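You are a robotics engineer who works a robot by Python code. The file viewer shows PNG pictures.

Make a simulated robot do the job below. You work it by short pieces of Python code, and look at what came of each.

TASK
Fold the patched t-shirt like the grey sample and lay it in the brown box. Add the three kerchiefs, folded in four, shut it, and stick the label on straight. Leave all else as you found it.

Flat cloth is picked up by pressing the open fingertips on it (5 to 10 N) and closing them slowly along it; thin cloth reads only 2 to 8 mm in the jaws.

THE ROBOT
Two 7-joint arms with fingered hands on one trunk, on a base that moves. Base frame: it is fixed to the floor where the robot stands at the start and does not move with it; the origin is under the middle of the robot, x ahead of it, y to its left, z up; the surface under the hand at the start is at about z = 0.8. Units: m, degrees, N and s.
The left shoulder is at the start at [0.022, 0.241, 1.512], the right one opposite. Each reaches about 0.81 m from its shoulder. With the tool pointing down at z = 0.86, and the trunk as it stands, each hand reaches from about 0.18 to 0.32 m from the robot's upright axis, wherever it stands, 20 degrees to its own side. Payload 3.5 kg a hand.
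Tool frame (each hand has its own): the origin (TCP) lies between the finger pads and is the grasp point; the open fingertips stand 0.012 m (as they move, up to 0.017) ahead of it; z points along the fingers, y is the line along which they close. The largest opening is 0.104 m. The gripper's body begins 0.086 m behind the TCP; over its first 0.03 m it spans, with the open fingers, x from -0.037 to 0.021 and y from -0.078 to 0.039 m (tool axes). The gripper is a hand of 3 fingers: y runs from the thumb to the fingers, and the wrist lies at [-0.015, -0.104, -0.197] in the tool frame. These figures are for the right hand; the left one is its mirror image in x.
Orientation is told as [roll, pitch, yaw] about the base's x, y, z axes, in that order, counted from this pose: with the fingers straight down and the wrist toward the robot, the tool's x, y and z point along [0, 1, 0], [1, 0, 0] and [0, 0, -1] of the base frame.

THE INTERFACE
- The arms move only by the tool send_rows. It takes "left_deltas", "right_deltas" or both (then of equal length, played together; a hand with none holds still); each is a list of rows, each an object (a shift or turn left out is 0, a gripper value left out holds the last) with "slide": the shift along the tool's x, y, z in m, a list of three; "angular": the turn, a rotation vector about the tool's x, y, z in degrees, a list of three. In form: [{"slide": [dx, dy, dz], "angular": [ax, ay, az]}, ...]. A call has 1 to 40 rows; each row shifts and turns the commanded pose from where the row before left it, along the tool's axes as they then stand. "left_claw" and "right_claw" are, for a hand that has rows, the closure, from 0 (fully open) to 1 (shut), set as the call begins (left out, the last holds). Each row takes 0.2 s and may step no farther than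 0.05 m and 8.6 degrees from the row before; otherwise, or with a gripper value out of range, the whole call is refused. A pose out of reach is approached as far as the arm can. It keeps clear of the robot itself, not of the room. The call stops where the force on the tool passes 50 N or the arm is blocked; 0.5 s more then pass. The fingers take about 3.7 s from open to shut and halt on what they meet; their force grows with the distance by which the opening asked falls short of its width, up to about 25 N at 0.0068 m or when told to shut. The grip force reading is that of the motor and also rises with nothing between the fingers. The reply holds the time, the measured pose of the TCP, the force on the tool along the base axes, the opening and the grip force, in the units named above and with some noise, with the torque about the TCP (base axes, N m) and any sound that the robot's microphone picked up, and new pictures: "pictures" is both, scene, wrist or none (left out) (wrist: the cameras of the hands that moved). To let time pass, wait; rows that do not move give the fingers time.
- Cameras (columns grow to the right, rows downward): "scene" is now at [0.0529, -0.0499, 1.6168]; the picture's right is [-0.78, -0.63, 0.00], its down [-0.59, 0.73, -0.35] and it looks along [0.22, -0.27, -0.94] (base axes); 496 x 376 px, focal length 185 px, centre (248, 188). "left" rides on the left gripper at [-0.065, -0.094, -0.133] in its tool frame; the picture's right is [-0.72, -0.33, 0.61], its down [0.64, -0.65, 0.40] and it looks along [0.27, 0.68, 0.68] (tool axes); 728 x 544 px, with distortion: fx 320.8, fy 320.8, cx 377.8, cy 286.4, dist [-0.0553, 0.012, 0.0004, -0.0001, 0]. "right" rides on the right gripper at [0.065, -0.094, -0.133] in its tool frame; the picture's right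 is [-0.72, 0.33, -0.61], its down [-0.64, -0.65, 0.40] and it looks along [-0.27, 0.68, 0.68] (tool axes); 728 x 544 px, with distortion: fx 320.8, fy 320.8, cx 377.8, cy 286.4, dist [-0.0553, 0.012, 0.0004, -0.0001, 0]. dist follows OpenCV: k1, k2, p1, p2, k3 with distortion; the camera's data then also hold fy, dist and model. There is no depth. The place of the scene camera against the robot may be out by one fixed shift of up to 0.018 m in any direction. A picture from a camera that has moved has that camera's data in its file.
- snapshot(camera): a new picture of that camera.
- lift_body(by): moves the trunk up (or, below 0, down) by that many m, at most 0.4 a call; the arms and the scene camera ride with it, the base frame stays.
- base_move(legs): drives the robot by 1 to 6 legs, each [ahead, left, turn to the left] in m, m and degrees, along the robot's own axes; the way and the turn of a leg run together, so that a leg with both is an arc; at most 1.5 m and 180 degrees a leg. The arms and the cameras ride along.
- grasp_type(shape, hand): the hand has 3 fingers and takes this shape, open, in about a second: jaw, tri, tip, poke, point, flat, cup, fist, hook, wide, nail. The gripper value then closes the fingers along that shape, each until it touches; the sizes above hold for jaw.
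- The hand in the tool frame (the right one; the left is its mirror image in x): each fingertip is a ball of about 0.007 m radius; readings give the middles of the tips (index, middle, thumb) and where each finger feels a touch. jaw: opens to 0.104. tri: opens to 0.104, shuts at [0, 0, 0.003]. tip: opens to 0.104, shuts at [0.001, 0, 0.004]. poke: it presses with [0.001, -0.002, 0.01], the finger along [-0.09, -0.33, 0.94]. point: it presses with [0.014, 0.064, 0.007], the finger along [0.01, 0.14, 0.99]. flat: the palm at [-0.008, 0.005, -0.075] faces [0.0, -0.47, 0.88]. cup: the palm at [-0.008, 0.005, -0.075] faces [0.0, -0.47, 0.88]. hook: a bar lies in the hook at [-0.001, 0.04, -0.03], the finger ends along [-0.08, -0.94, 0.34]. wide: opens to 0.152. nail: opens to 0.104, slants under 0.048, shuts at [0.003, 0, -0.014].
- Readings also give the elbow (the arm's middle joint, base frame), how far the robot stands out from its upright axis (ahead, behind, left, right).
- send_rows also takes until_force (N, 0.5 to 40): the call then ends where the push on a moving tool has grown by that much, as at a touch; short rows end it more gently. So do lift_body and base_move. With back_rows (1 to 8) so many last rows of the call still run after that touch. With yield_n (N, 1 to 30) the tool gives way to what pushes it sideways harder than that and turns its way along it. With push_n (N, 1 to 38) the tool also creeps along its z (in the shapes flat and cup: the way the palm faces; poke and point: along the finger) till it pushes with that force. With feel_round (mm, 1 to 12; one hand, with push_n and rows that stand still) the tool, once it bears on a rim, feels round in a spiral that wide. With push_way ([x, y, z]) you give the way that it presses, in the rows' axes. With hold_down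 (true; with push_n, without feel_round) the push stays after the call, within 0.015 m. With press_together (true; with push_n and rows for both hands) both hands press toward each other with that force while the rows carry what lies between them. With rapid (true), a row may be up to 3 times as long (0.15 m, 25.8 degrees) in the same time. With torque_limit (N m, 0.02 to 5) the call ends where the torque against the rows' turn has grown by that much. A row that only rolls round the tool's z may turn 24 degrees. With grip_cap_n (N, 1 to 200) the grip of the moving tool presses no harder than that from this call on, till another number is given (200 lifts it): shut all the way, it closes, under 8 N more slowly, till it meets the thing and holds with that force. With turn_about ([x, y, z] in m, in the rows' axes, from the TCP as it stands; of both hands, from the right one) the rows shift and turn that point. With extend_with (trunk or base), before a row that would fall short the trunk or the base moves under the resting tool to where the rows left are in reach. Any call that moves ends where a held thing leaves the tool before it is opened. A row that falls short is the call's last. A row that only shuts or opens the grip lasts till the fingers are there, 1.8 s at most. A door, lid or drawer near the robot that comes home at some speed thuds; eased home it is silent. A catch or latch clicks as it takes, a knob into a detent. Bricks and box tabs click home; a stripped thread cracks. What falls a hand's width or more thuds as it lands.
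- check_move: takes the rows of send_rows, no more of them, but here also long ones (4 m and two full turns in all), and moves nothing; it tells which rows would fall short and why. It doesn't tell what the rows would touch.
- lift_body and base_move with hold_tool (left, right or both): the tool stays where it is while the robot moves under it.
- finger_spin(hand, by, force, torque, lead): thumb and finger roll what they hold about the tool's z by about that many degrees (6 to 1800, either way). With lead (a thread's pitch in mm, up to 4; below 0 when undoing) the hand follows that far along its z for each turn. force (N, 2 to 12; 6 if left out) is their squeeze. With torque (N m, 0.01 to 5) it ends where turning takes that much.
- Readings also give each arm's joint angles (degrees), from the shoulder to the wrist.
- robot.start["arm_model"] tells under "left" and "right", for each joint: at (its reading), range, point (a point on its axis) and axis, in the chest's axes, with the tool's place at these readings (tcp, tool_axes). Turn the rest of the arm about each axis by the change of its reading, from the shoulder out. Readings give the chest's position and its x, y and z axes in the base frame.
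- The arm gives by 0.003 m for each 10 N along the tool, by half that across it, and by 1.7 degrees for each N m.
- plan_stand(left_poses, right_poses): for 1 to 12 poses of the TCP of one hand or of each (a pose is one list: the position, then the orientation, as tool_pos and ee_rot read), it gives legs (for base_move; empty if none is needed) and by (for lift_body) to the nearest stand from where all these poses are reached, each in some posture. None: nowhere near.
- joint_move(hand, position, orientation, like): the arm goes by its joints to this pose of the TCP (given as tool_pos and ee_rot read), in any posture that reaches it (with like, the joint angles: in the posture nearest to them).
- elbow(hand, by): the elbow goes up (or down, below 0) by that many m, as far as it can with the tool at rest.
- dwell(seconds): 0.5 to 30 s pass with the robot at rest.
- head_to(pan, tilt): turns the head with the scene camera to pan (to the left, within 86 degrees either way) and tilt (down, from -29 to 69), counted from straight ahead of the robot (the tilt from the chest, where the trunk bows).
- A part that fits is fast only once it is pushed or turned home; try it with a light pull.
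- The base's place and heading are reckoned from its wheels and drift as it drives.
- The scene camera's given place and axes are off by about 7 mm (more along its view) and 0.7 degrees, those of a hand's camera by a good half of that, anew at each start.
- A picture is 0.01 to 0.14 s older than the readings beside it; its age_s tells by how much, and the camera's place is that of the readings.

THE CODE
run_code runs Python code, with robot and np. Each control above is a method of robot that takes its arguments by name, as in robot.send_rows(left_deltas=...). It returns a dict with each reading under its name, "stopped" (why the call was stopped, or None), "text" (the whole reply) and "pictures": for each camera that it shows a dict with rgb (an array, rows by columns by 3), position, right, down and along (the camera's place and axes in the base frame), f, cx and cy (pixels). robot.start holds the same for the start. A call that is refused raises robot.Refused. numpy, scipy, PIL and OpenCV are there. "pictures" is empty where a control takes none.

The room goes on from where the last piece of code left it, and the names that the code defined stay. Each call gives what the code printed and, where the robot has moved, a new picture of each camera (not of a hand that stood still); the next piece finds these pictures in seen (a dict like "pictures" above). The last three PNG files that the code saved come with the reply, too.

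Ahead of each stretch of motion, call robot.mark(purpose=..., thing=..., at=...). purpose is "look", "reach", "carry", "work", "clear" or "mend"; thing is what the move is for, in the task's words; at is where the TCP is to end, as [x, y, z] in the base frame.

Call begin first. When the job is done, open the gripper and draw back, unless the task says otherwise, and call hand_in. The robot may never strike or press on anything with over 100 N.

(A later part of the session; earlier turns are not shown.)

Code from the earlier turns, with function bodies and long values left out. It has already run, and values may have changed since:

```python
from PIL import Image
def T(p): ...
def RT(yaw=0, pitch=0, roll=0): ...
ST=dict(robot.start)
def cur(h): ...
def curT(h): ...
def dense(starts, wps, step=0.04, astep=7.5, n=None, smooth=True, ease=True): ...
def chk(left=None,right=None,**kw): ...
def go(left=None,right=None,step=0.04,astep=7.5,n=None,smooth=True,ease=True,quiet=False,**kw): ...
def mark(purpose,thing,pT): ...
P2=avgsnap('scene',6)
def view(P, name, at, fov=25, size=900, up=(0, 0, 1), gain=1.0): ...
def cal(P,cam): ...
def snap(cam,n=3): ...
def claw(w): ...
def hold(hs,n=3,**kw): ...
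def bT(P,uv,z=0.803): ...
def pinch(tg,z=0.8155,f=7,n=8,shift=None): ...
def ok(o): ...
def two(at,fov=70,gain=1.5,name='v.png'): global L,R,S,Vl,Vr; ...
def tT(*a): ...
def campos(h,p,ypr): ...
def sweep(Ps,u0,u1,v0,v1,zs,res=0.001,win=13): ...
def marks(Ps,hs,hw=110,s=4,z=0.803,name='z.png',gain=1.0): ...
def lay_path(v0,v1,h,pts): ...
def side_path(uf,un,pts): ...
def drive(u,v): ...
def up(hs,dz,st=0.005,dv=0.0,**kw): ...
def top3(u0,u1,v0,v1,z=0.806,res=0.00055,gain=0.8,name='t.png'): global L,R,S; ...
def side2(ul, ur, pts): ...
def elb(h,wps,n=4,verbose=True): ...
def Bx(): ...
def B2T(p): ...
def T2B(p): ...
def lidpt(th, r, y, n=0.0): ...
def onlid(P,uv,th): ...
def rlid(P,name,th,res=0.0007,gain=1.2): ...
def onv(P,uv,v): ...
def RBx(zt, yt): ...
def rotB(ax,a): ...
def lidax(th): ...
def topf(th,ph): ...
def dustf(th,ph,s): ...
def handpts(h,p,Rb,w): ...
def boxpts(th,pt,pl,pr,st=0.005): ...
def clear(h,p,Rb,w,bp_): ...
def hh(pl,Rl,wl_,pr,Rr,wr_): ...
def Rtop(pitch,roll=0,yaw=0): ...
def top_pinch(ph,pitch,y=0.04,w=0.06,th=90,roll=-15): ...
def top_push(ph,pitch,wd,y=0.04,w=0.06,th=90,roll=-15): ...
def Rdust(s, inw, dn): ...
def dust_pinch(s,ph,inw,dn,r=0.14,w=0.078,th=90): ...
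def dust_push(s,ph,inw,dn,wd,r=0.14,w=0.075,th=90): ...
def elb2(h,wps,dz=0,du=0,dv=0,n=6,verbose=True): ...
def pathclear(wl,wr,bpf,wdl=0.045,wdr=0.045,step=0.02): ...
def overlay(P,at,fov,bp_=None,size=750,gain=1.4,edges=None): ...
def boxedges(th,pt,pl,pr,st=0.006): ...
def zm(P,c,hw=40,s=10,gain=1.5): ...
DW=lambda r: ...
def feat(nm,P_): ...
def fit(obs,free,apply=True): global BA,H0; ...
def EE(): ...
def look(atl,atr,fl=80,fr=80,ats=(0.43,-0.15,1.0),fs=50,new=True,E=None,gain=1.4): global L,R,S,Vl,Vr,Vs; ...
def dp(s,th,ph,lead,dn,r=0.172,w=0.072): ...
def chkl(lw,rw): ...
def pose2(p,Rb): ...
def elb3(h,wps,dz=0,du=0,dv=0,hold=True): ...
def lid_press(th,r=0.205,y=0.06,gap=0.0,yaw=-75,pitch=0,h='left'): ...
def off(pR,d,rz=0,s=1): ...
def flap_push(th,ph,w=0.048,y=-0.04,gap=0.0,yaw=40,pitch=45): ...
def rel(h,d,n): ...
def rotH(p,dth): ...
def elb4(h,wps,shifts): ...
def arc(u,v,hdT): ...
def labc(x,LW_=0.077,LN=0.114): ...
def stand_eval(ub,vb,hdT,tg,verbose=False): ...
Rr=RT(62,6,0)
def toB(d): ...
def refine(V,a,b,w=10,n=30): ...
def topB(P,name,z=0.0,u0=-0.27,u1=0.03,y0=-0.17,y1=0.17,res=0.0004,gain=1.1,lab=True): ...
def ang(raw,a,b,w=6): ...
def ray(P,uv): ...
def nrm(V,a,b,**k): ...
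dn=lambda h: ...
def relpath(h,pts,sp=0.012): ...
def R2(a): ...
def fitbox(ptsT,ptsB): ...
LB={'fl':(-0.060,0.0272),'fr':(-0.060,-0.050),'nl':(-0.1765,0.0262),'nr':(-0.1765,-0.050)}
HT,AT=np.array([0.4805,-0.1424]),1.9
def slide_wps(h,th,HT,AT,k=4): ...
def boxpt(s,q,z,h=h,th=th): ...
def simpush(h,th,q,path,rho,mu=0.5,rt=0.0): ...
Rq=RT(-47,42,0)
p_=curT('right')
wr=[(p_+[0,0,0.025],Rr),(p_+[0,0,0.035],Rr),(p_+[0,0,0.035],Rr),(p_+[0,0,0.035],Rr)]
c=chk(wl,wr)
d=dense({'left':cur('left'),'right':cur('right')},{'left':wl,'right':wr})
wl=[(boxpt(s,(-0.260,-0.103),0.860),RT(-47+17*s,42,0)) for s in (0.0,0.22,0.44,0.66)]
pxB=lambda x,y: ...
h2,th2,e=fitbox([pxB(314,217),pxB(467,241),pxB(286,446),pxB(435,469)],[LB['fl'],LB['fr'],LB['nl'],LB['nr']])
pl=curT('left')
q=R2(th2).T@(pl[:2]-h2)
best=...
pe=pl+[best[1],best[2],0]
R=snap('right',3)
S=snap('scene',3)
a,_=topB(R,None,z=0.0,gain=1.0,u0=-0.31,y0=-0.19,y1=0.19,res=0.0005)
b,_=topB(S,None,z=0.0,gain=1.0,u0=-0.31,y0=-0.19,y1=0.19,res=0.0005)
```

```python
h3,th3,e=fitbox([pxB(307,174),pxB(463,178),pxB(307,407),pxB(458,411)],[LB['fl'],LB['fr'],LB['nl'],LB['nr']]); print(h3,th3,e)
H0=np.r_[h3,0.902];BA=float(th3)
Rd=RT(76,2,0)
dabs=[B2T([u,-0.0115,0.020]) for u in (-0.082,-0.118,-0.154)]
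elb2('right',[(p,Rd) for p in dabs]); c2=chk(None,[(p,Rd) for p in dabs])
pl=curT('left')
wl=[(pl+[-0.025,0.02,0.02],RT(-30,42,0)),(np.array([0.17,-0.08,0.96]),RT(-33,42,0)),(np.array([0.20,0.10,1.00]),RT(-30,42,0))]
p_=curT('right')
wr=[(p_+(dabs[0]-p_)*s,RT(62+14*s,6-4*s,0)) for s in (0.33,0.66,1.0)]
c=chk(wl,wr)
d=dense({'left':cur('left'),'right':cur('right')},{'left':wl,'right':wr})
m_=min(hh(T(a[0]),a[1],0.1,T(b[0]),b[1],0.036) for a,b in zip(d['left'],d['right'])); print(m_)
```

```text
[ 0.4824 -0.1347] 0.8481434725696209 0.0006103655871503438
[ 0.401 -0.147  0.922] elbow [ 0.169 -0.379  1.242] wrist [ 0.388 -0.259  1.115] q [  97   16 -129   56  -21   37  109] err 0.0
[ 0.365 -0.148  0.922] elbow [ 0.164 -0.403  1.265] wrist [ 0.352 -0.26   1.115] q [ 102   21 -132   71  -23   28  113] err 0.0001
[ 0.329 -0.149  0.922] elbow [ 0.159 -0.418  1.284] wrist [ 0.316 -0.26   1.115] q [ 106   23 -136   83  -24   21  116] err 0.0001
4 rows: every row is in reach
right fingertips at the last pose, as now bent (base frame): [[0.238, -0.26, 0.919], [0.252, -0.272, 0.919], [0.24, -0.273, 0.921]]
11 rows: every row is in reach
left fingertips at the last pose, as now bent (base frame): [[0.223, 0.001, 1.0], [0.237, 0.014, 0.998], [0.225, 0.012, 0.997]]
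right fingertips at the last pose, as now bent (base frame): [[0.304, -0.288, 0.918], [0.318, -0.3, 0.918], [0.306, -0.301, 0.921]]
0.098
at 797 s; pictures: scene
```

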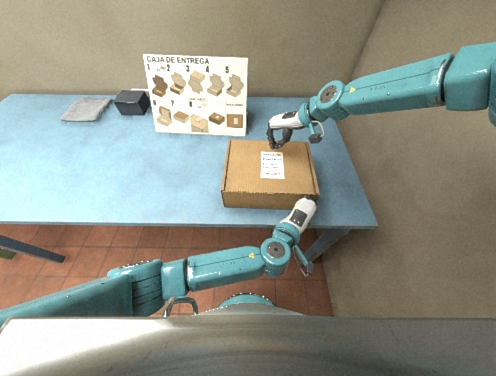

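```python
Rd=RT(80,1.5,0)
wr=[(p_+(dabs[0]-p_)*s,RT(62+18*s,6-4.5*s,0)) for s in (0.33,0.66,1.0)]
mark('reach','label',dabs[0])
o=go(wl,wr,left_claw=0,right_claw=claw(0.032),grip_cap_n=200)
def dab(p,first=False):
    if not first:
        q=curT('right'); o=go(None,[(np.r_[q[:2],p[2]+0.002],Rd),(p,Rd)],n=5,right_claw=claw(0.032),quiet=True)
    o=hold(['right'],n=8,push_n=8,right_claw=claw(0.032)); print(np.round(T2B(curT('right')),4)); return o
if not o['stopped']:
    mark('work','label',dabs[0]-[0,0,0.007]); o=dab(dabs[0],True)
R=snap('right',2);L=snap('left',2)
Vl=view(L,None,B2T([-0.12,-0.014,0.01]),fov=40,size=900,gain=1.2);Vr=view(R,None,B2T([-0.11,-0.014,0.01]),fov=60,size=900,gain=1.0)
Image.fromarray(np.hstack([Vl['rgb'],Vr['rgb']])).save('v.png')
```

```text
t=799.4 stopped=None
 left T=[0.2021 0.0999 1.0007] ypr=[-30.1  41.9  -0.5] F=[ 1.9 -0.3 -1.9] w=0.0966 gf=0.1 q=[ 26  77 -62 139 -44 -30 101]
 right T=[ 0.4003 -0.1472  0.9217] ypr=[79.7  1.5  0.3] F=[ 0.4 -0.1  1. ] w=0.0325 gf=0.1 q=[  96   15 -127   51  -21   42  106]
 left joints allow a turn about the tool's z of: [250.0, -20.0] | right joints allow a turn about the tool's z of: [30.0, -10.0] | stops so far: 1
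t=801.8 stopped=None
 right T=[ 0.4007 -0.1469  0.9155] ypr=[79.6  1.4  0.3] F=[-0.7 -1.   8.4] w=0.0330 gf=0.0 q=[  95   14 -127   50  -21   43  105]
 left_mean force: [1.43, -0.68, -1.98] | right_mean force: [-0.21, -0.51, 5.31] | right_touch: [-, [-0.0144, 0.021, 0.0118], [0.0048, -0.0277, 0.0121]] | right joints allow a turn about the tool's z of: [30.0, -10.0] | stops so far: 1
[-0.0819 -0.011   0.0135]
at 805 s; pictures: scene, right, left, v.png
```

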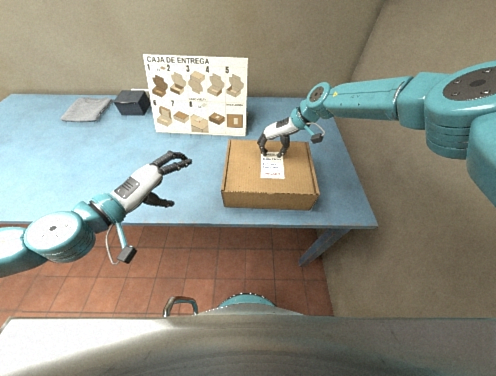

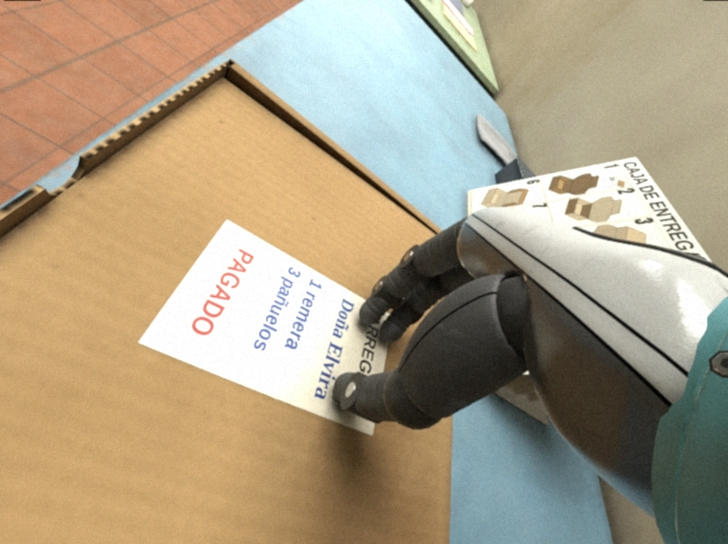

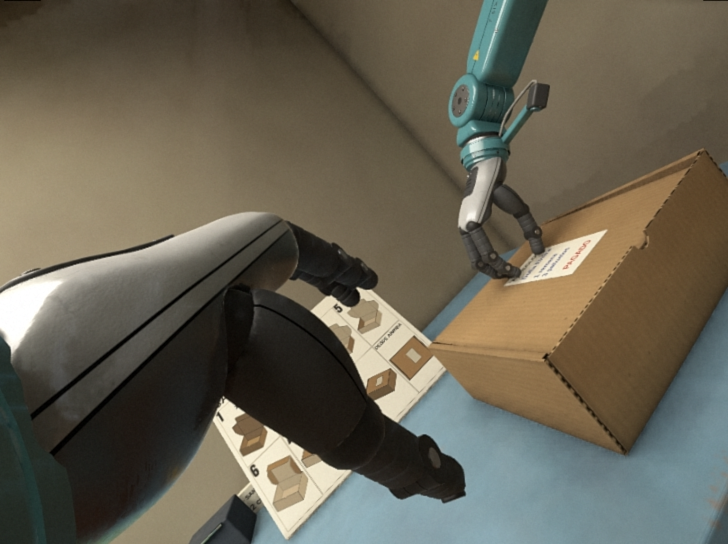

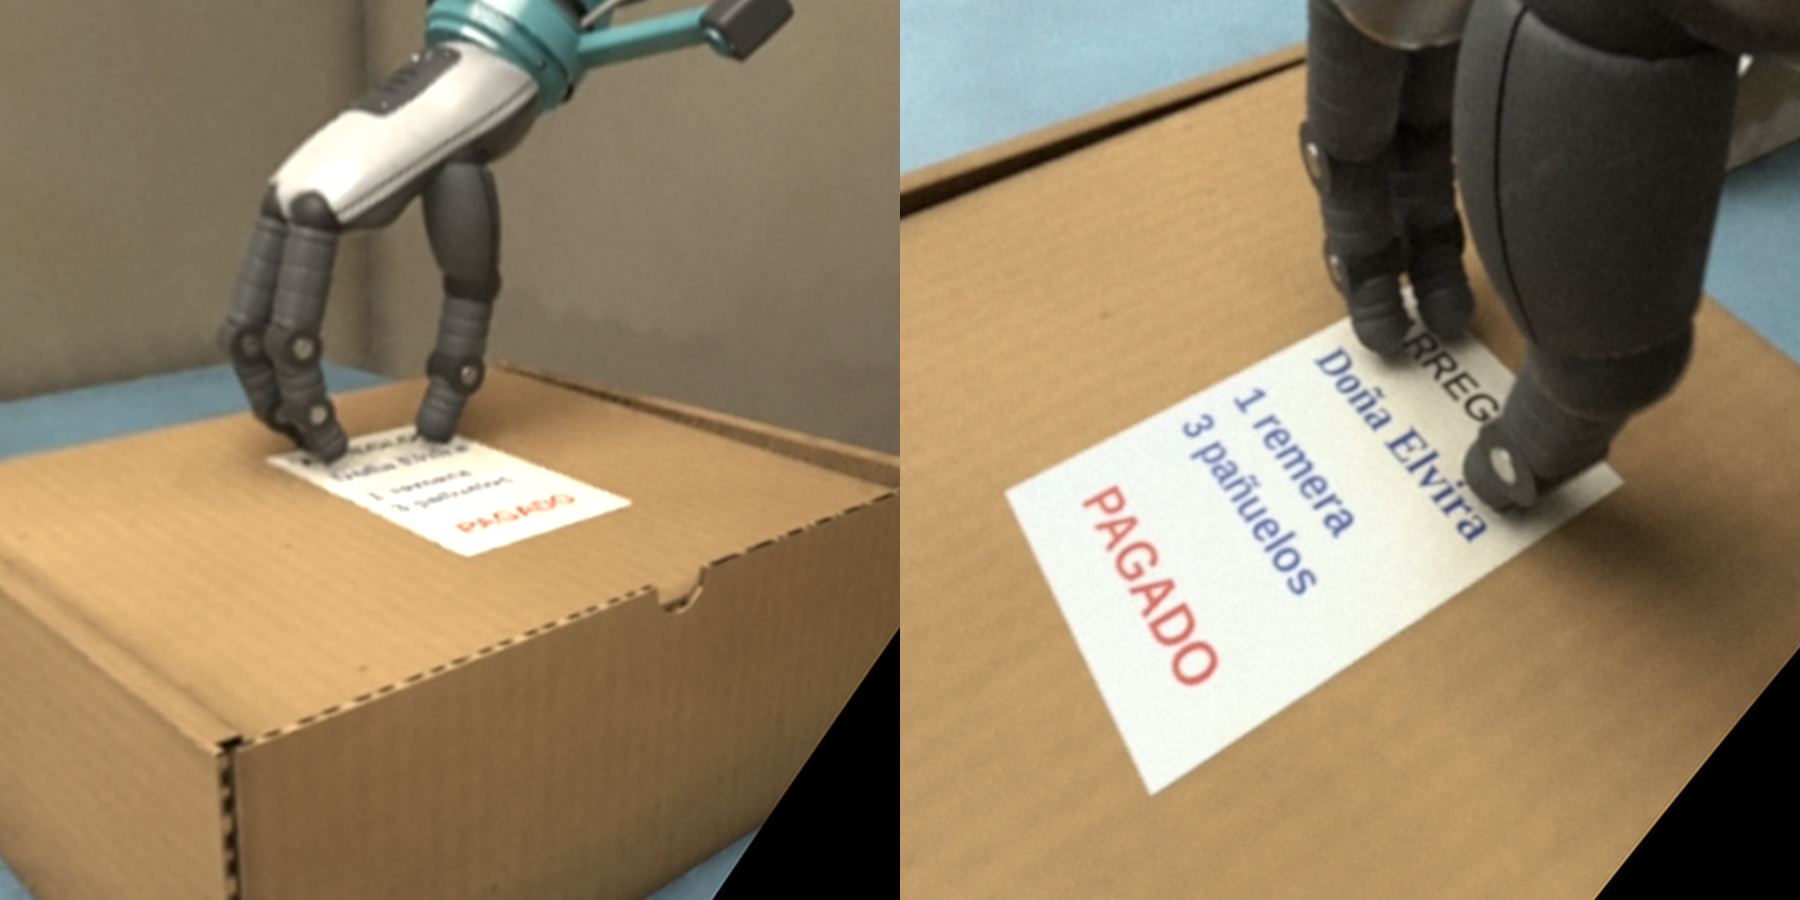

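```python
for u,z in ((-0.121,0.018),(-0.159,0.017)):
    p=B2T([u,-0.0112,z]); mark('work','label',p-[0,0,0.006]); o=dab(p)
    if o['stopped']: break
R=snap('right',2);L=snap('left',2)
Vl=view(L,None,B2T([-0.12,-0.014,0.01]),fov=40,size=900,gain=1.2);Vr=view(R,None,B2T([-0.15,-0.014,0.01]),fov=70,size=900,gain=1.0)
Image.fromarray(np.hstack([Vl['rgb'],Vr['rgb']])).save('v.png')
```

```text
t=810.2 stopped=None
 right T=[ 0.3614 -0.1475  0.9144] ypr=[80.   1.2 -0.3] F=[ 0.1 -0.9  9.2] w=0.0311 gf=0.2 q=[ 100   20 -131   68  -24   32  109]
 left_mean force: [1.66, -0.76, -2.06] | right_mean force: [-0.14, -0.82, 6.71] | right_touch: [-, -, [0.0039, -0.028, 0.0127]] | right joints allow a turn about the tool's z of: [20.0, -40.0] | stops so far: 1
[-0.1213 -0.011   0.0124]
t=814.6 stopped=None
 right T=[ 0.3234 -0.1486  0.9126] ypr=[80.3  1.5  0.4] F=[-0.1 -1.2  7. ] w=0.0328 gf=0.0 q=[ 104   23 -134   81  -25   24  112]
 left_mean force: [1.49, -0.64, -2.36] | right_mean force: [-0.15, -0.96, 6.93] | right_touch: [-, -, [0.0039, -0.0284, 0.0119]] | right joints allow a turn about the tool's z of: [20.0, -60.0] | stops so far: 1
[-0.1592 -0.0116  0.0106]
at 819 s; pictures: scene, right, v.png
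```

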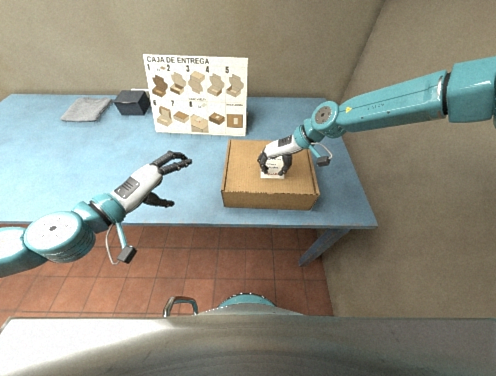

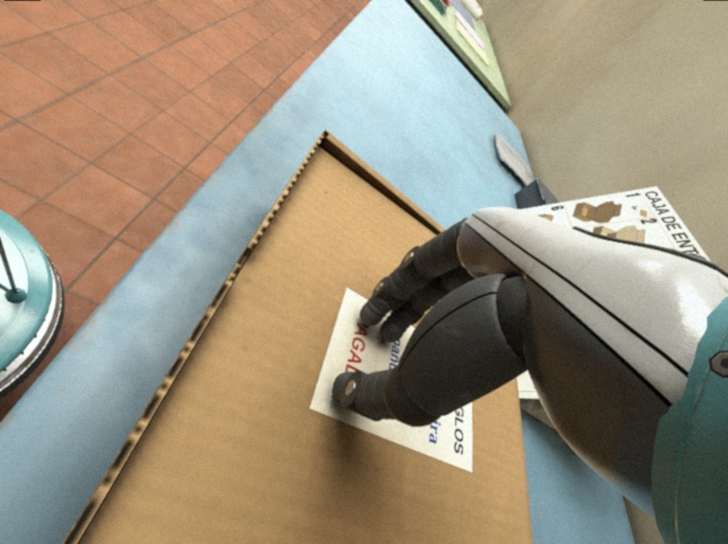

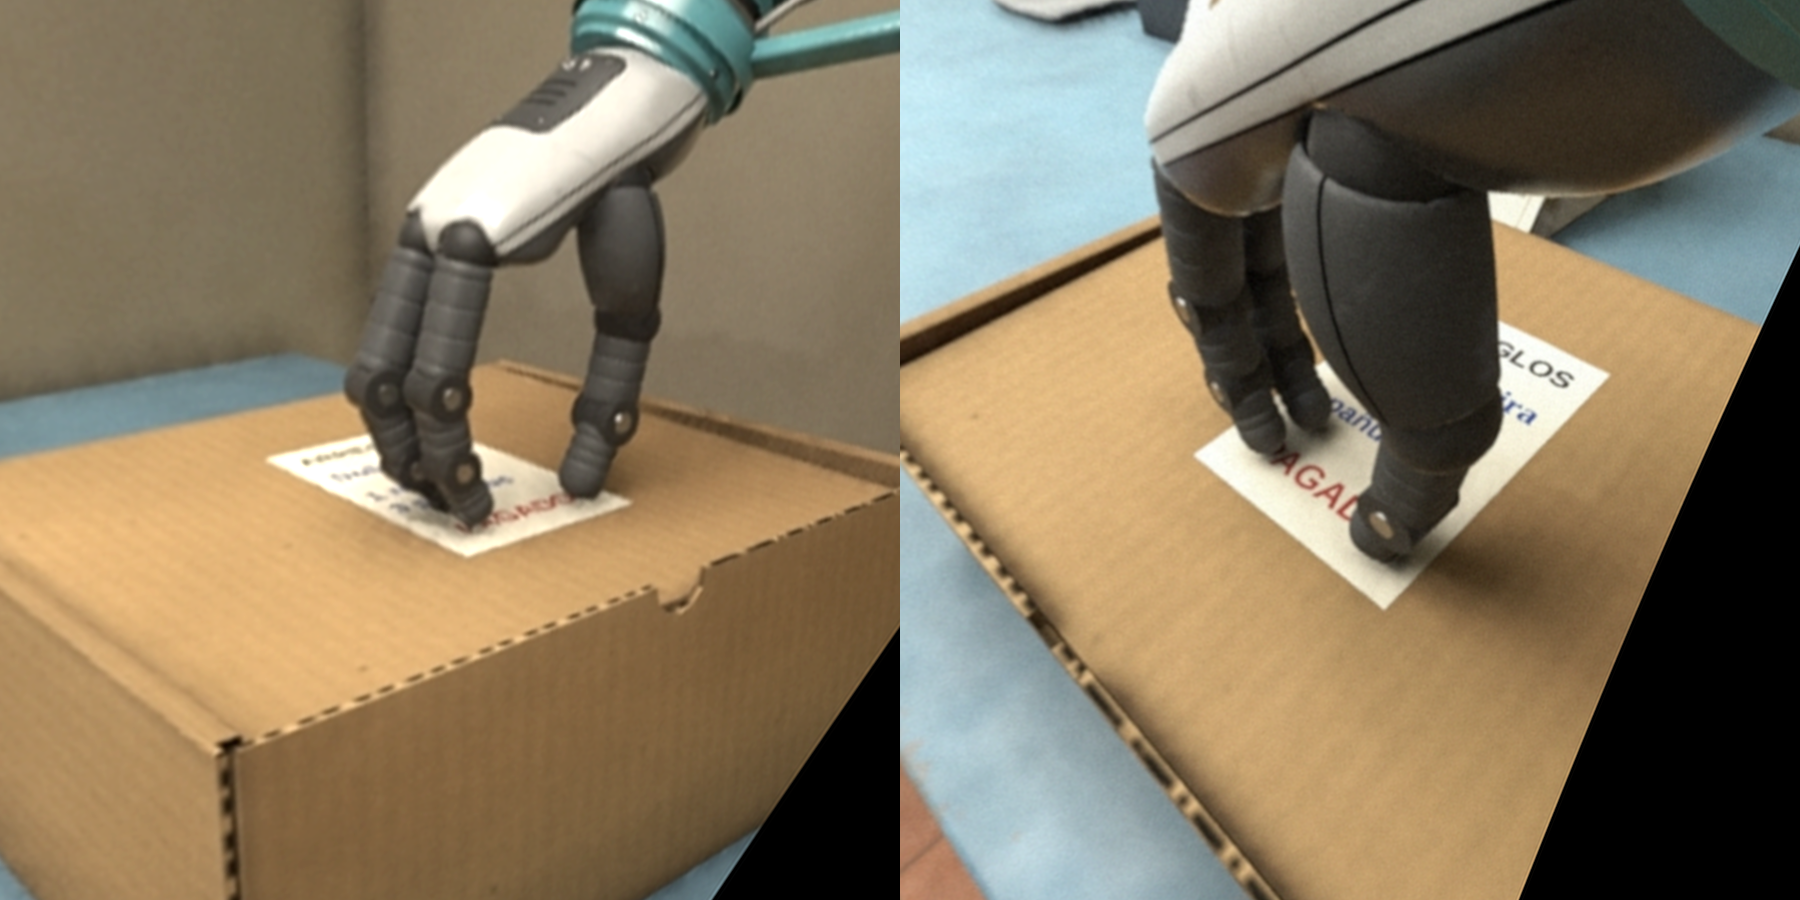

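```python
Rd=RT(80,-1.5,0)
for u,z in ((-0.168,0.016),(-0.134,0.017)):
    p=B2T([u,-0.0112,z]); mark('work','label',p-[0,0,0.006]); o=dab(p)
    if o['stopped']: break
q=curT('right')
wr=[(q+[0,0,0.04],RT(78,0,0)),(np.array([0.36,-0.22,1.04]),RT(55,10,0))]
elb2('right',wr); c=chk(None,wr)
if ok(c) and not o['stopped']:
    mark('clear','label',wr[-1][0])
    o=go(None,wr,step=0.03,right_claw=0)
R=snap('right',4);L=snap('left',4);S=snap('scene',4)
a,raw=topB(R,None,z=0.0,gain=1.0);b,raws=topB(S,None,z=0.0,gain=0.9)
Image.fromarray(np.hstack([b,a])).save('v.png')
view(L,'l.png',B2T([-0.12,-0.0,-0.02]),fov=55,size=1000,gain=1.2);
```

```text
t=823.8 stopped=None
 right T=[ 0.3143 -0.1484  0.9125] ypr=[79.8 -0.5 -0.4] F=[-1.2 -1.   8.6] w=0.0311 gf=0.0 q=[ 107   22 -138   84  -25   21  115]
 left_mean force: [1.56, -0.59, -2.14] | right_mean force: [-0.51, -0.3, 6.99] | right_touch: [[0.0092, 0.0256, 0.0126], [-0.0149, 0.0214, 0.0127], -] | right joints allow a turn about the tool's z of: [10.0, -70.0] | stops so far: 1
[-0.1683 -0.0111  0.0105]
t=828.2 stopped=None
 right T=[ 0.3486 -0.1476  0.9136] ypr=[80.3 -1.6 -0.1] F=[-0.5 -0.3  7.9] w=0.0328 gf=0.0 q=[ 102   19 -133   72  -28   30  115]
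 left_mean force: [1.99, -0.59, -2.52] | right_mean force: [-0.41, 0.1, 7.04] | right_touch: [[0.0087, 0.0244, 0.012], [-0.0148, 0.0201, 0.0111], -] | right joints allow a turn about the tool's z of: [20.0, -40.0] | stops so far: 1
[-0.134  -0.0109  0.0116]
[ 0.349 -0.148  0.954] elbow [ 0.159 -0.408  1.295] wrist [ 0.342 -0.253  1.151] q [ 108   21 -134   77  -27   30  119] err 0.0001
[ 0.36 -0.22  1.04] elbow [ 0.104 -0.487  1.362] wrist [ 0.294 -0.341  1.216] q [ 127   37 -144   98  -24   12  132] err 0.0
5 rows: every row is in reach
right fingertips at the last pose, as now bent (base frame): [[0.258, -0.329, 1.037], [0.266, -0.344, 1.037], [0.221, -0.359, 1.03]]
t=831.2 stopped=None
 right T=[ 0.3605 -0.2196  1.0375] ypr=[54.8  9.4  0.1] F=[ 0.6 -0.3  0.1] w=0.0974 gf=0.0 q=[ 126   37 -143   97  -29   13  136]
 right joints allow a turn about the tool's z of: [0.0, -340.0] | stops so far: 1
at 842 s; pictures: scene, right, v.png, l.png
```

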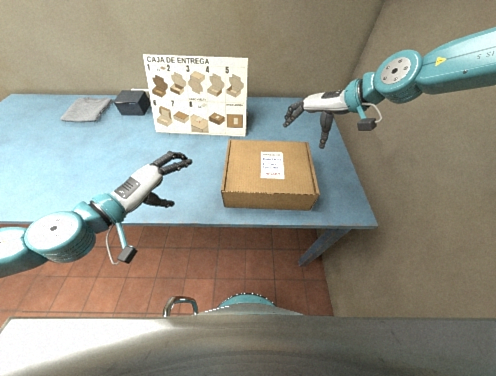

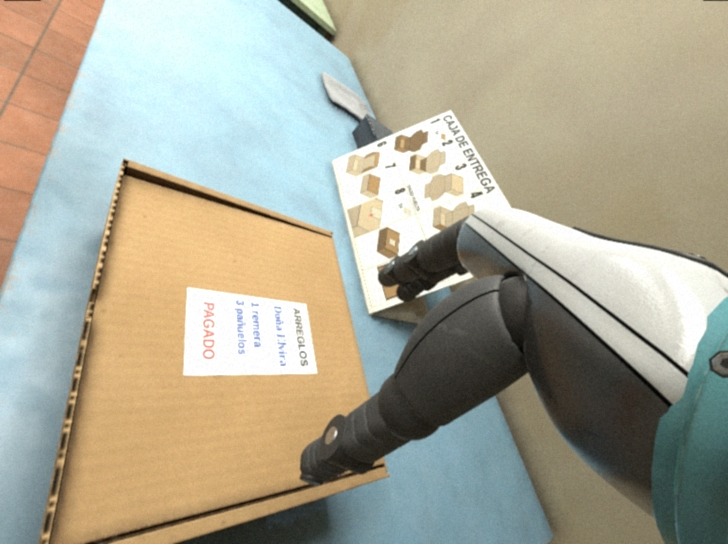

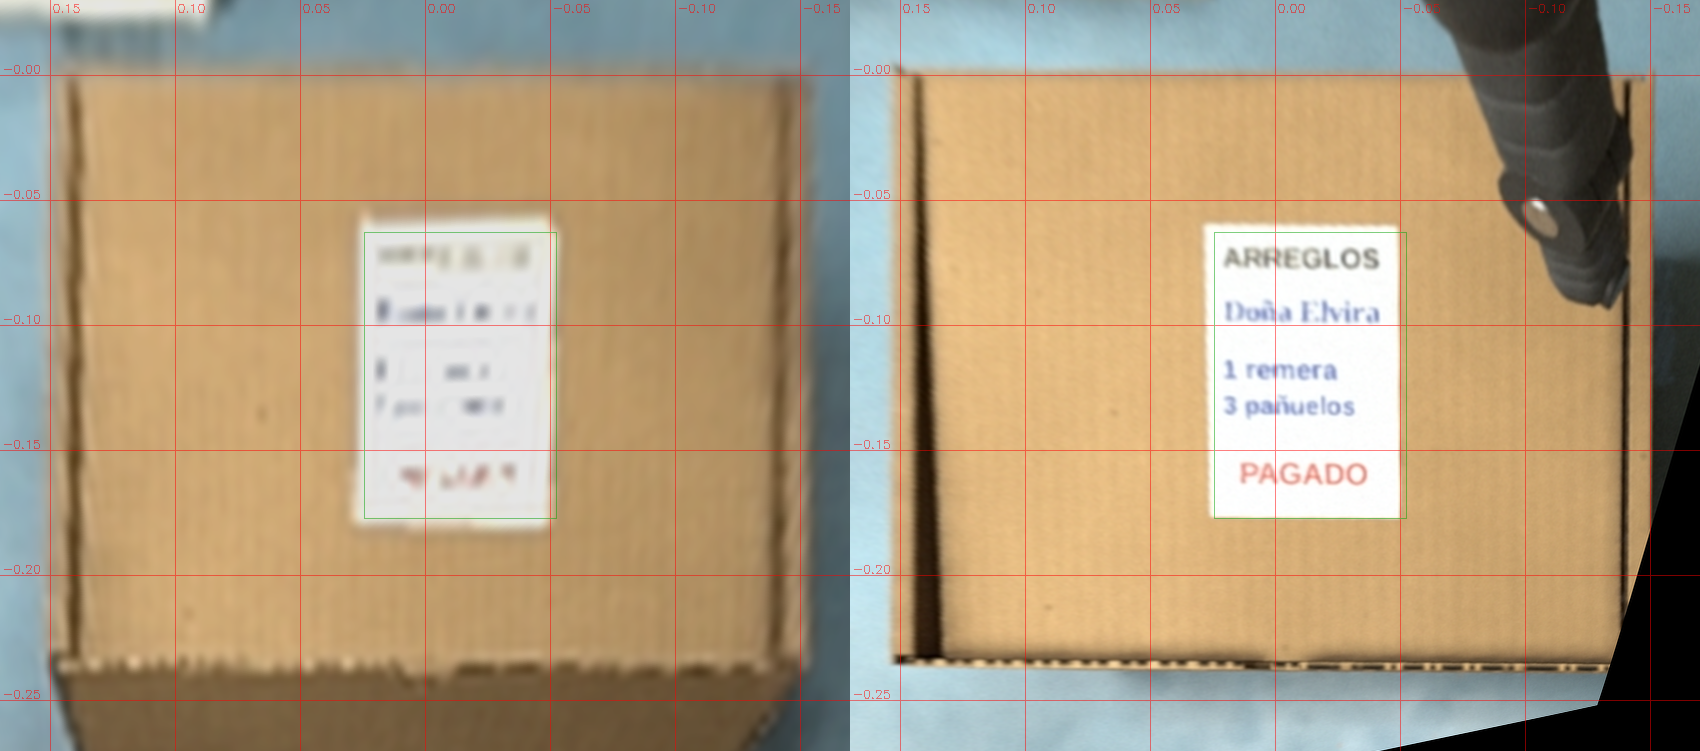

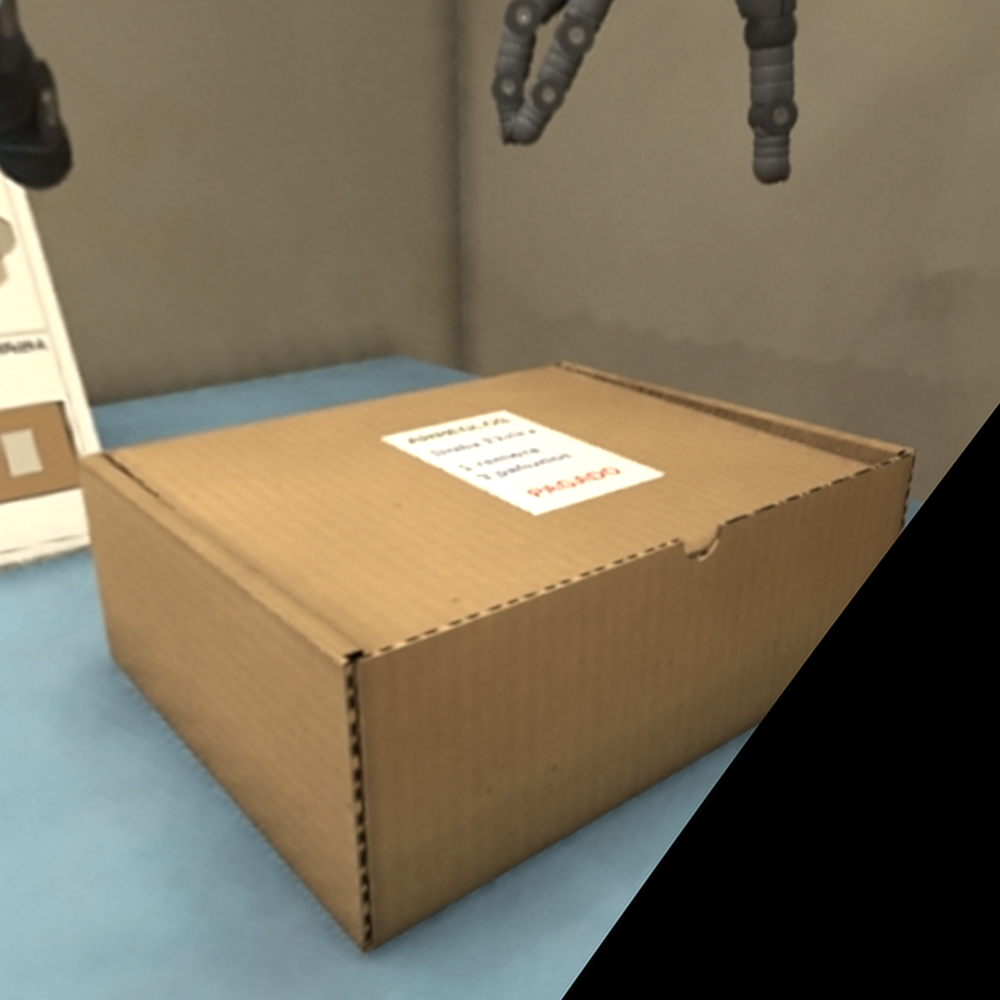

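```python
print('label far',ang(raw,(358,225),(545,226),5),'near',ang(raw,(362,517),(545,519),5),'box rear',ang(raw,(100,70),(560,73),6),'front',ang(raw,(100,665),(400,668),4))
view(S,'s.png',(0.62,0.40,0.85),fov=65,size=1000,gain=1.0)
view(cal(P2,'scene'),'t.png',(0.62,0.35,0.85),fov=65,size=1000,gain=1.0)
view(L,'l.png',(0.66,0.08,0.88),fov=40,size=900,gain=1.0)
print(ST['left_width'],ST['right_width'],ST['left_wrist_force'],ST['right_wrist_force'])
```

```text
label far (-0.61, np.float64(0.31), array([451.5, 225.1])) near (-0.38, np.float64(0.15), array([453.5, 518.1])) box rear (-0.48, np.float64(0.31), array([331.5,  71.8])) front (-0.42, np.float64(0.88), array([248.3, 663.3]))
0.0966 0.0974 [1.6, -0.2, -2.1] [0.4, -0.5, 0.1]
at 842 s; pictures: s.png, t.png, l.png
```

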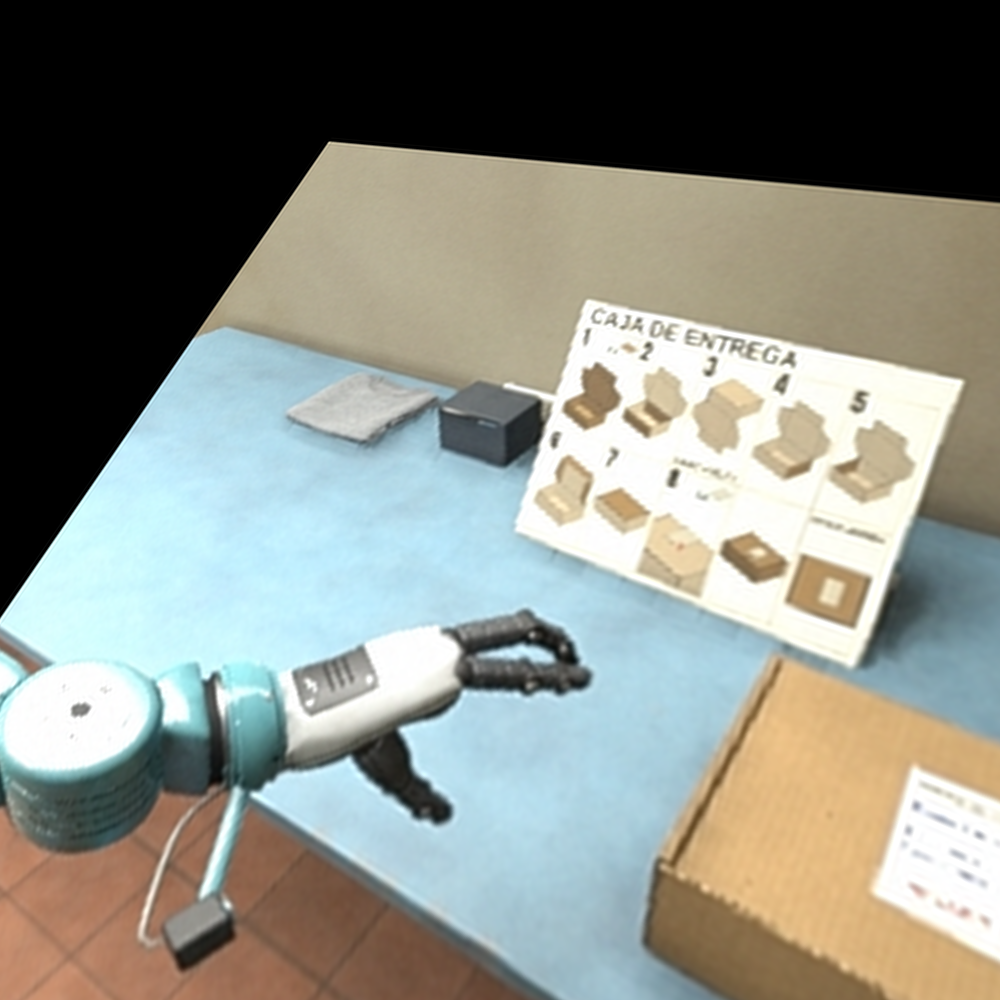

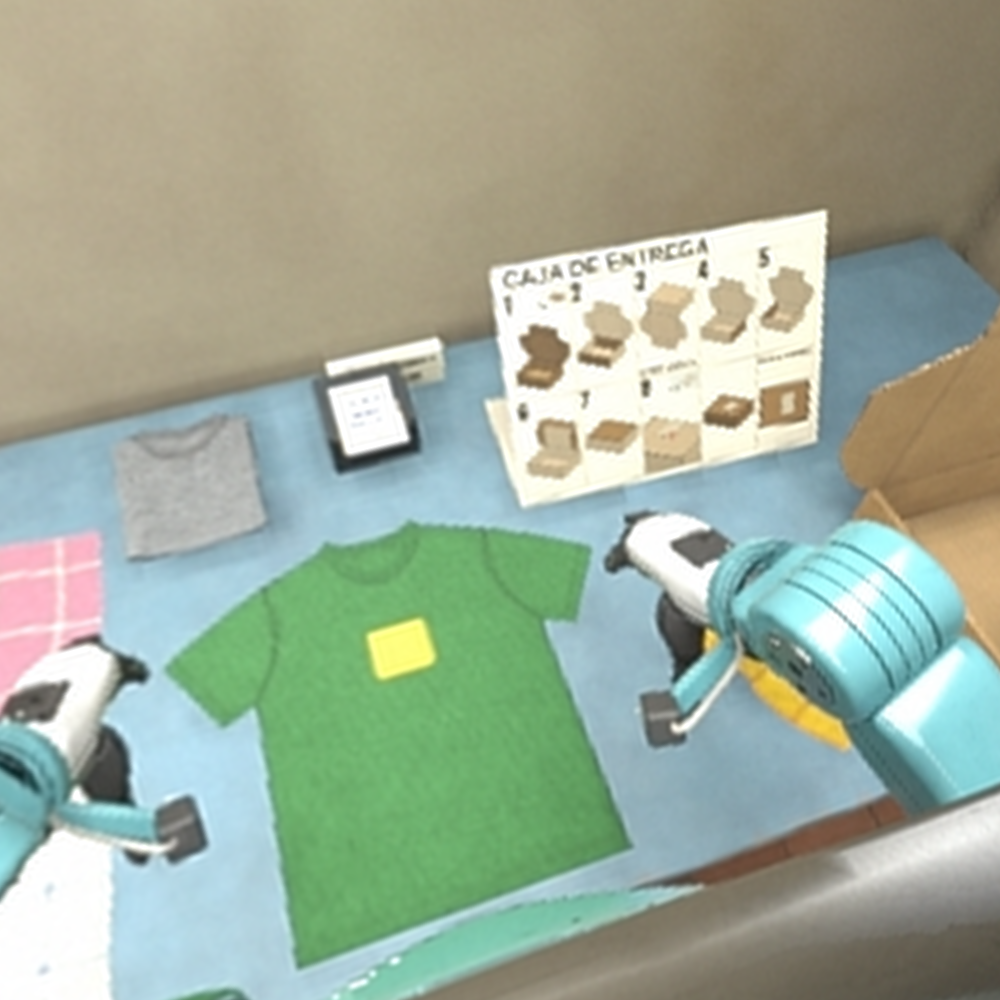

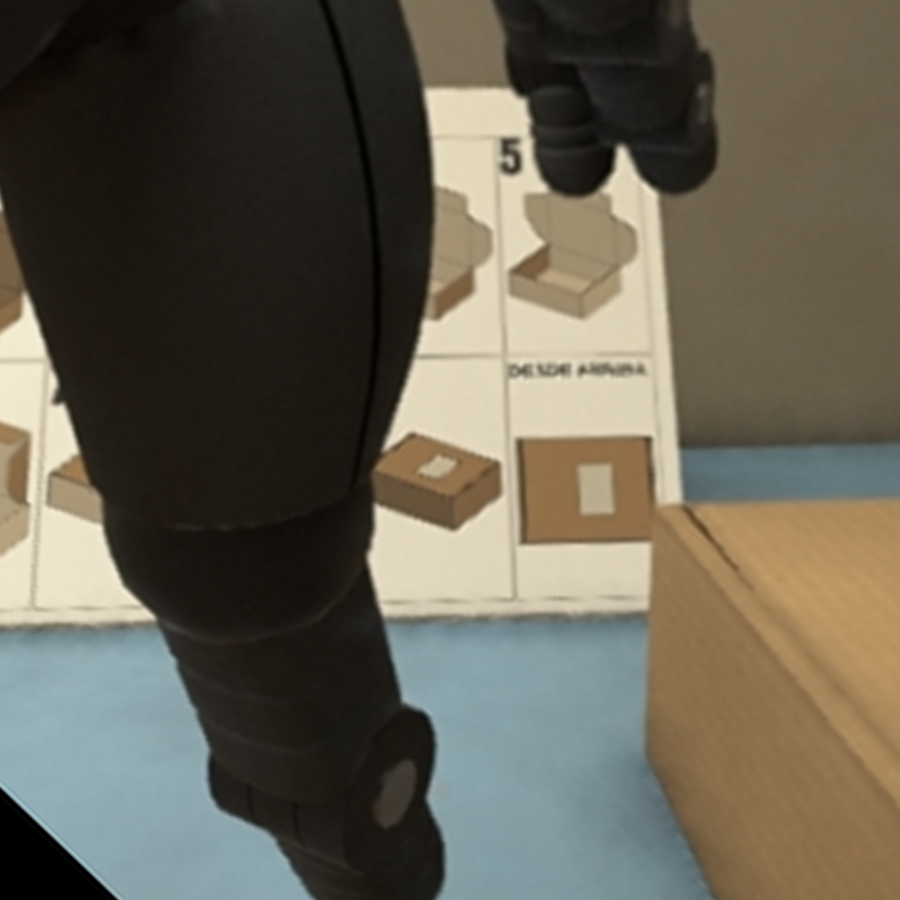

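Request:
hand_in()

```text
Handed in.
```

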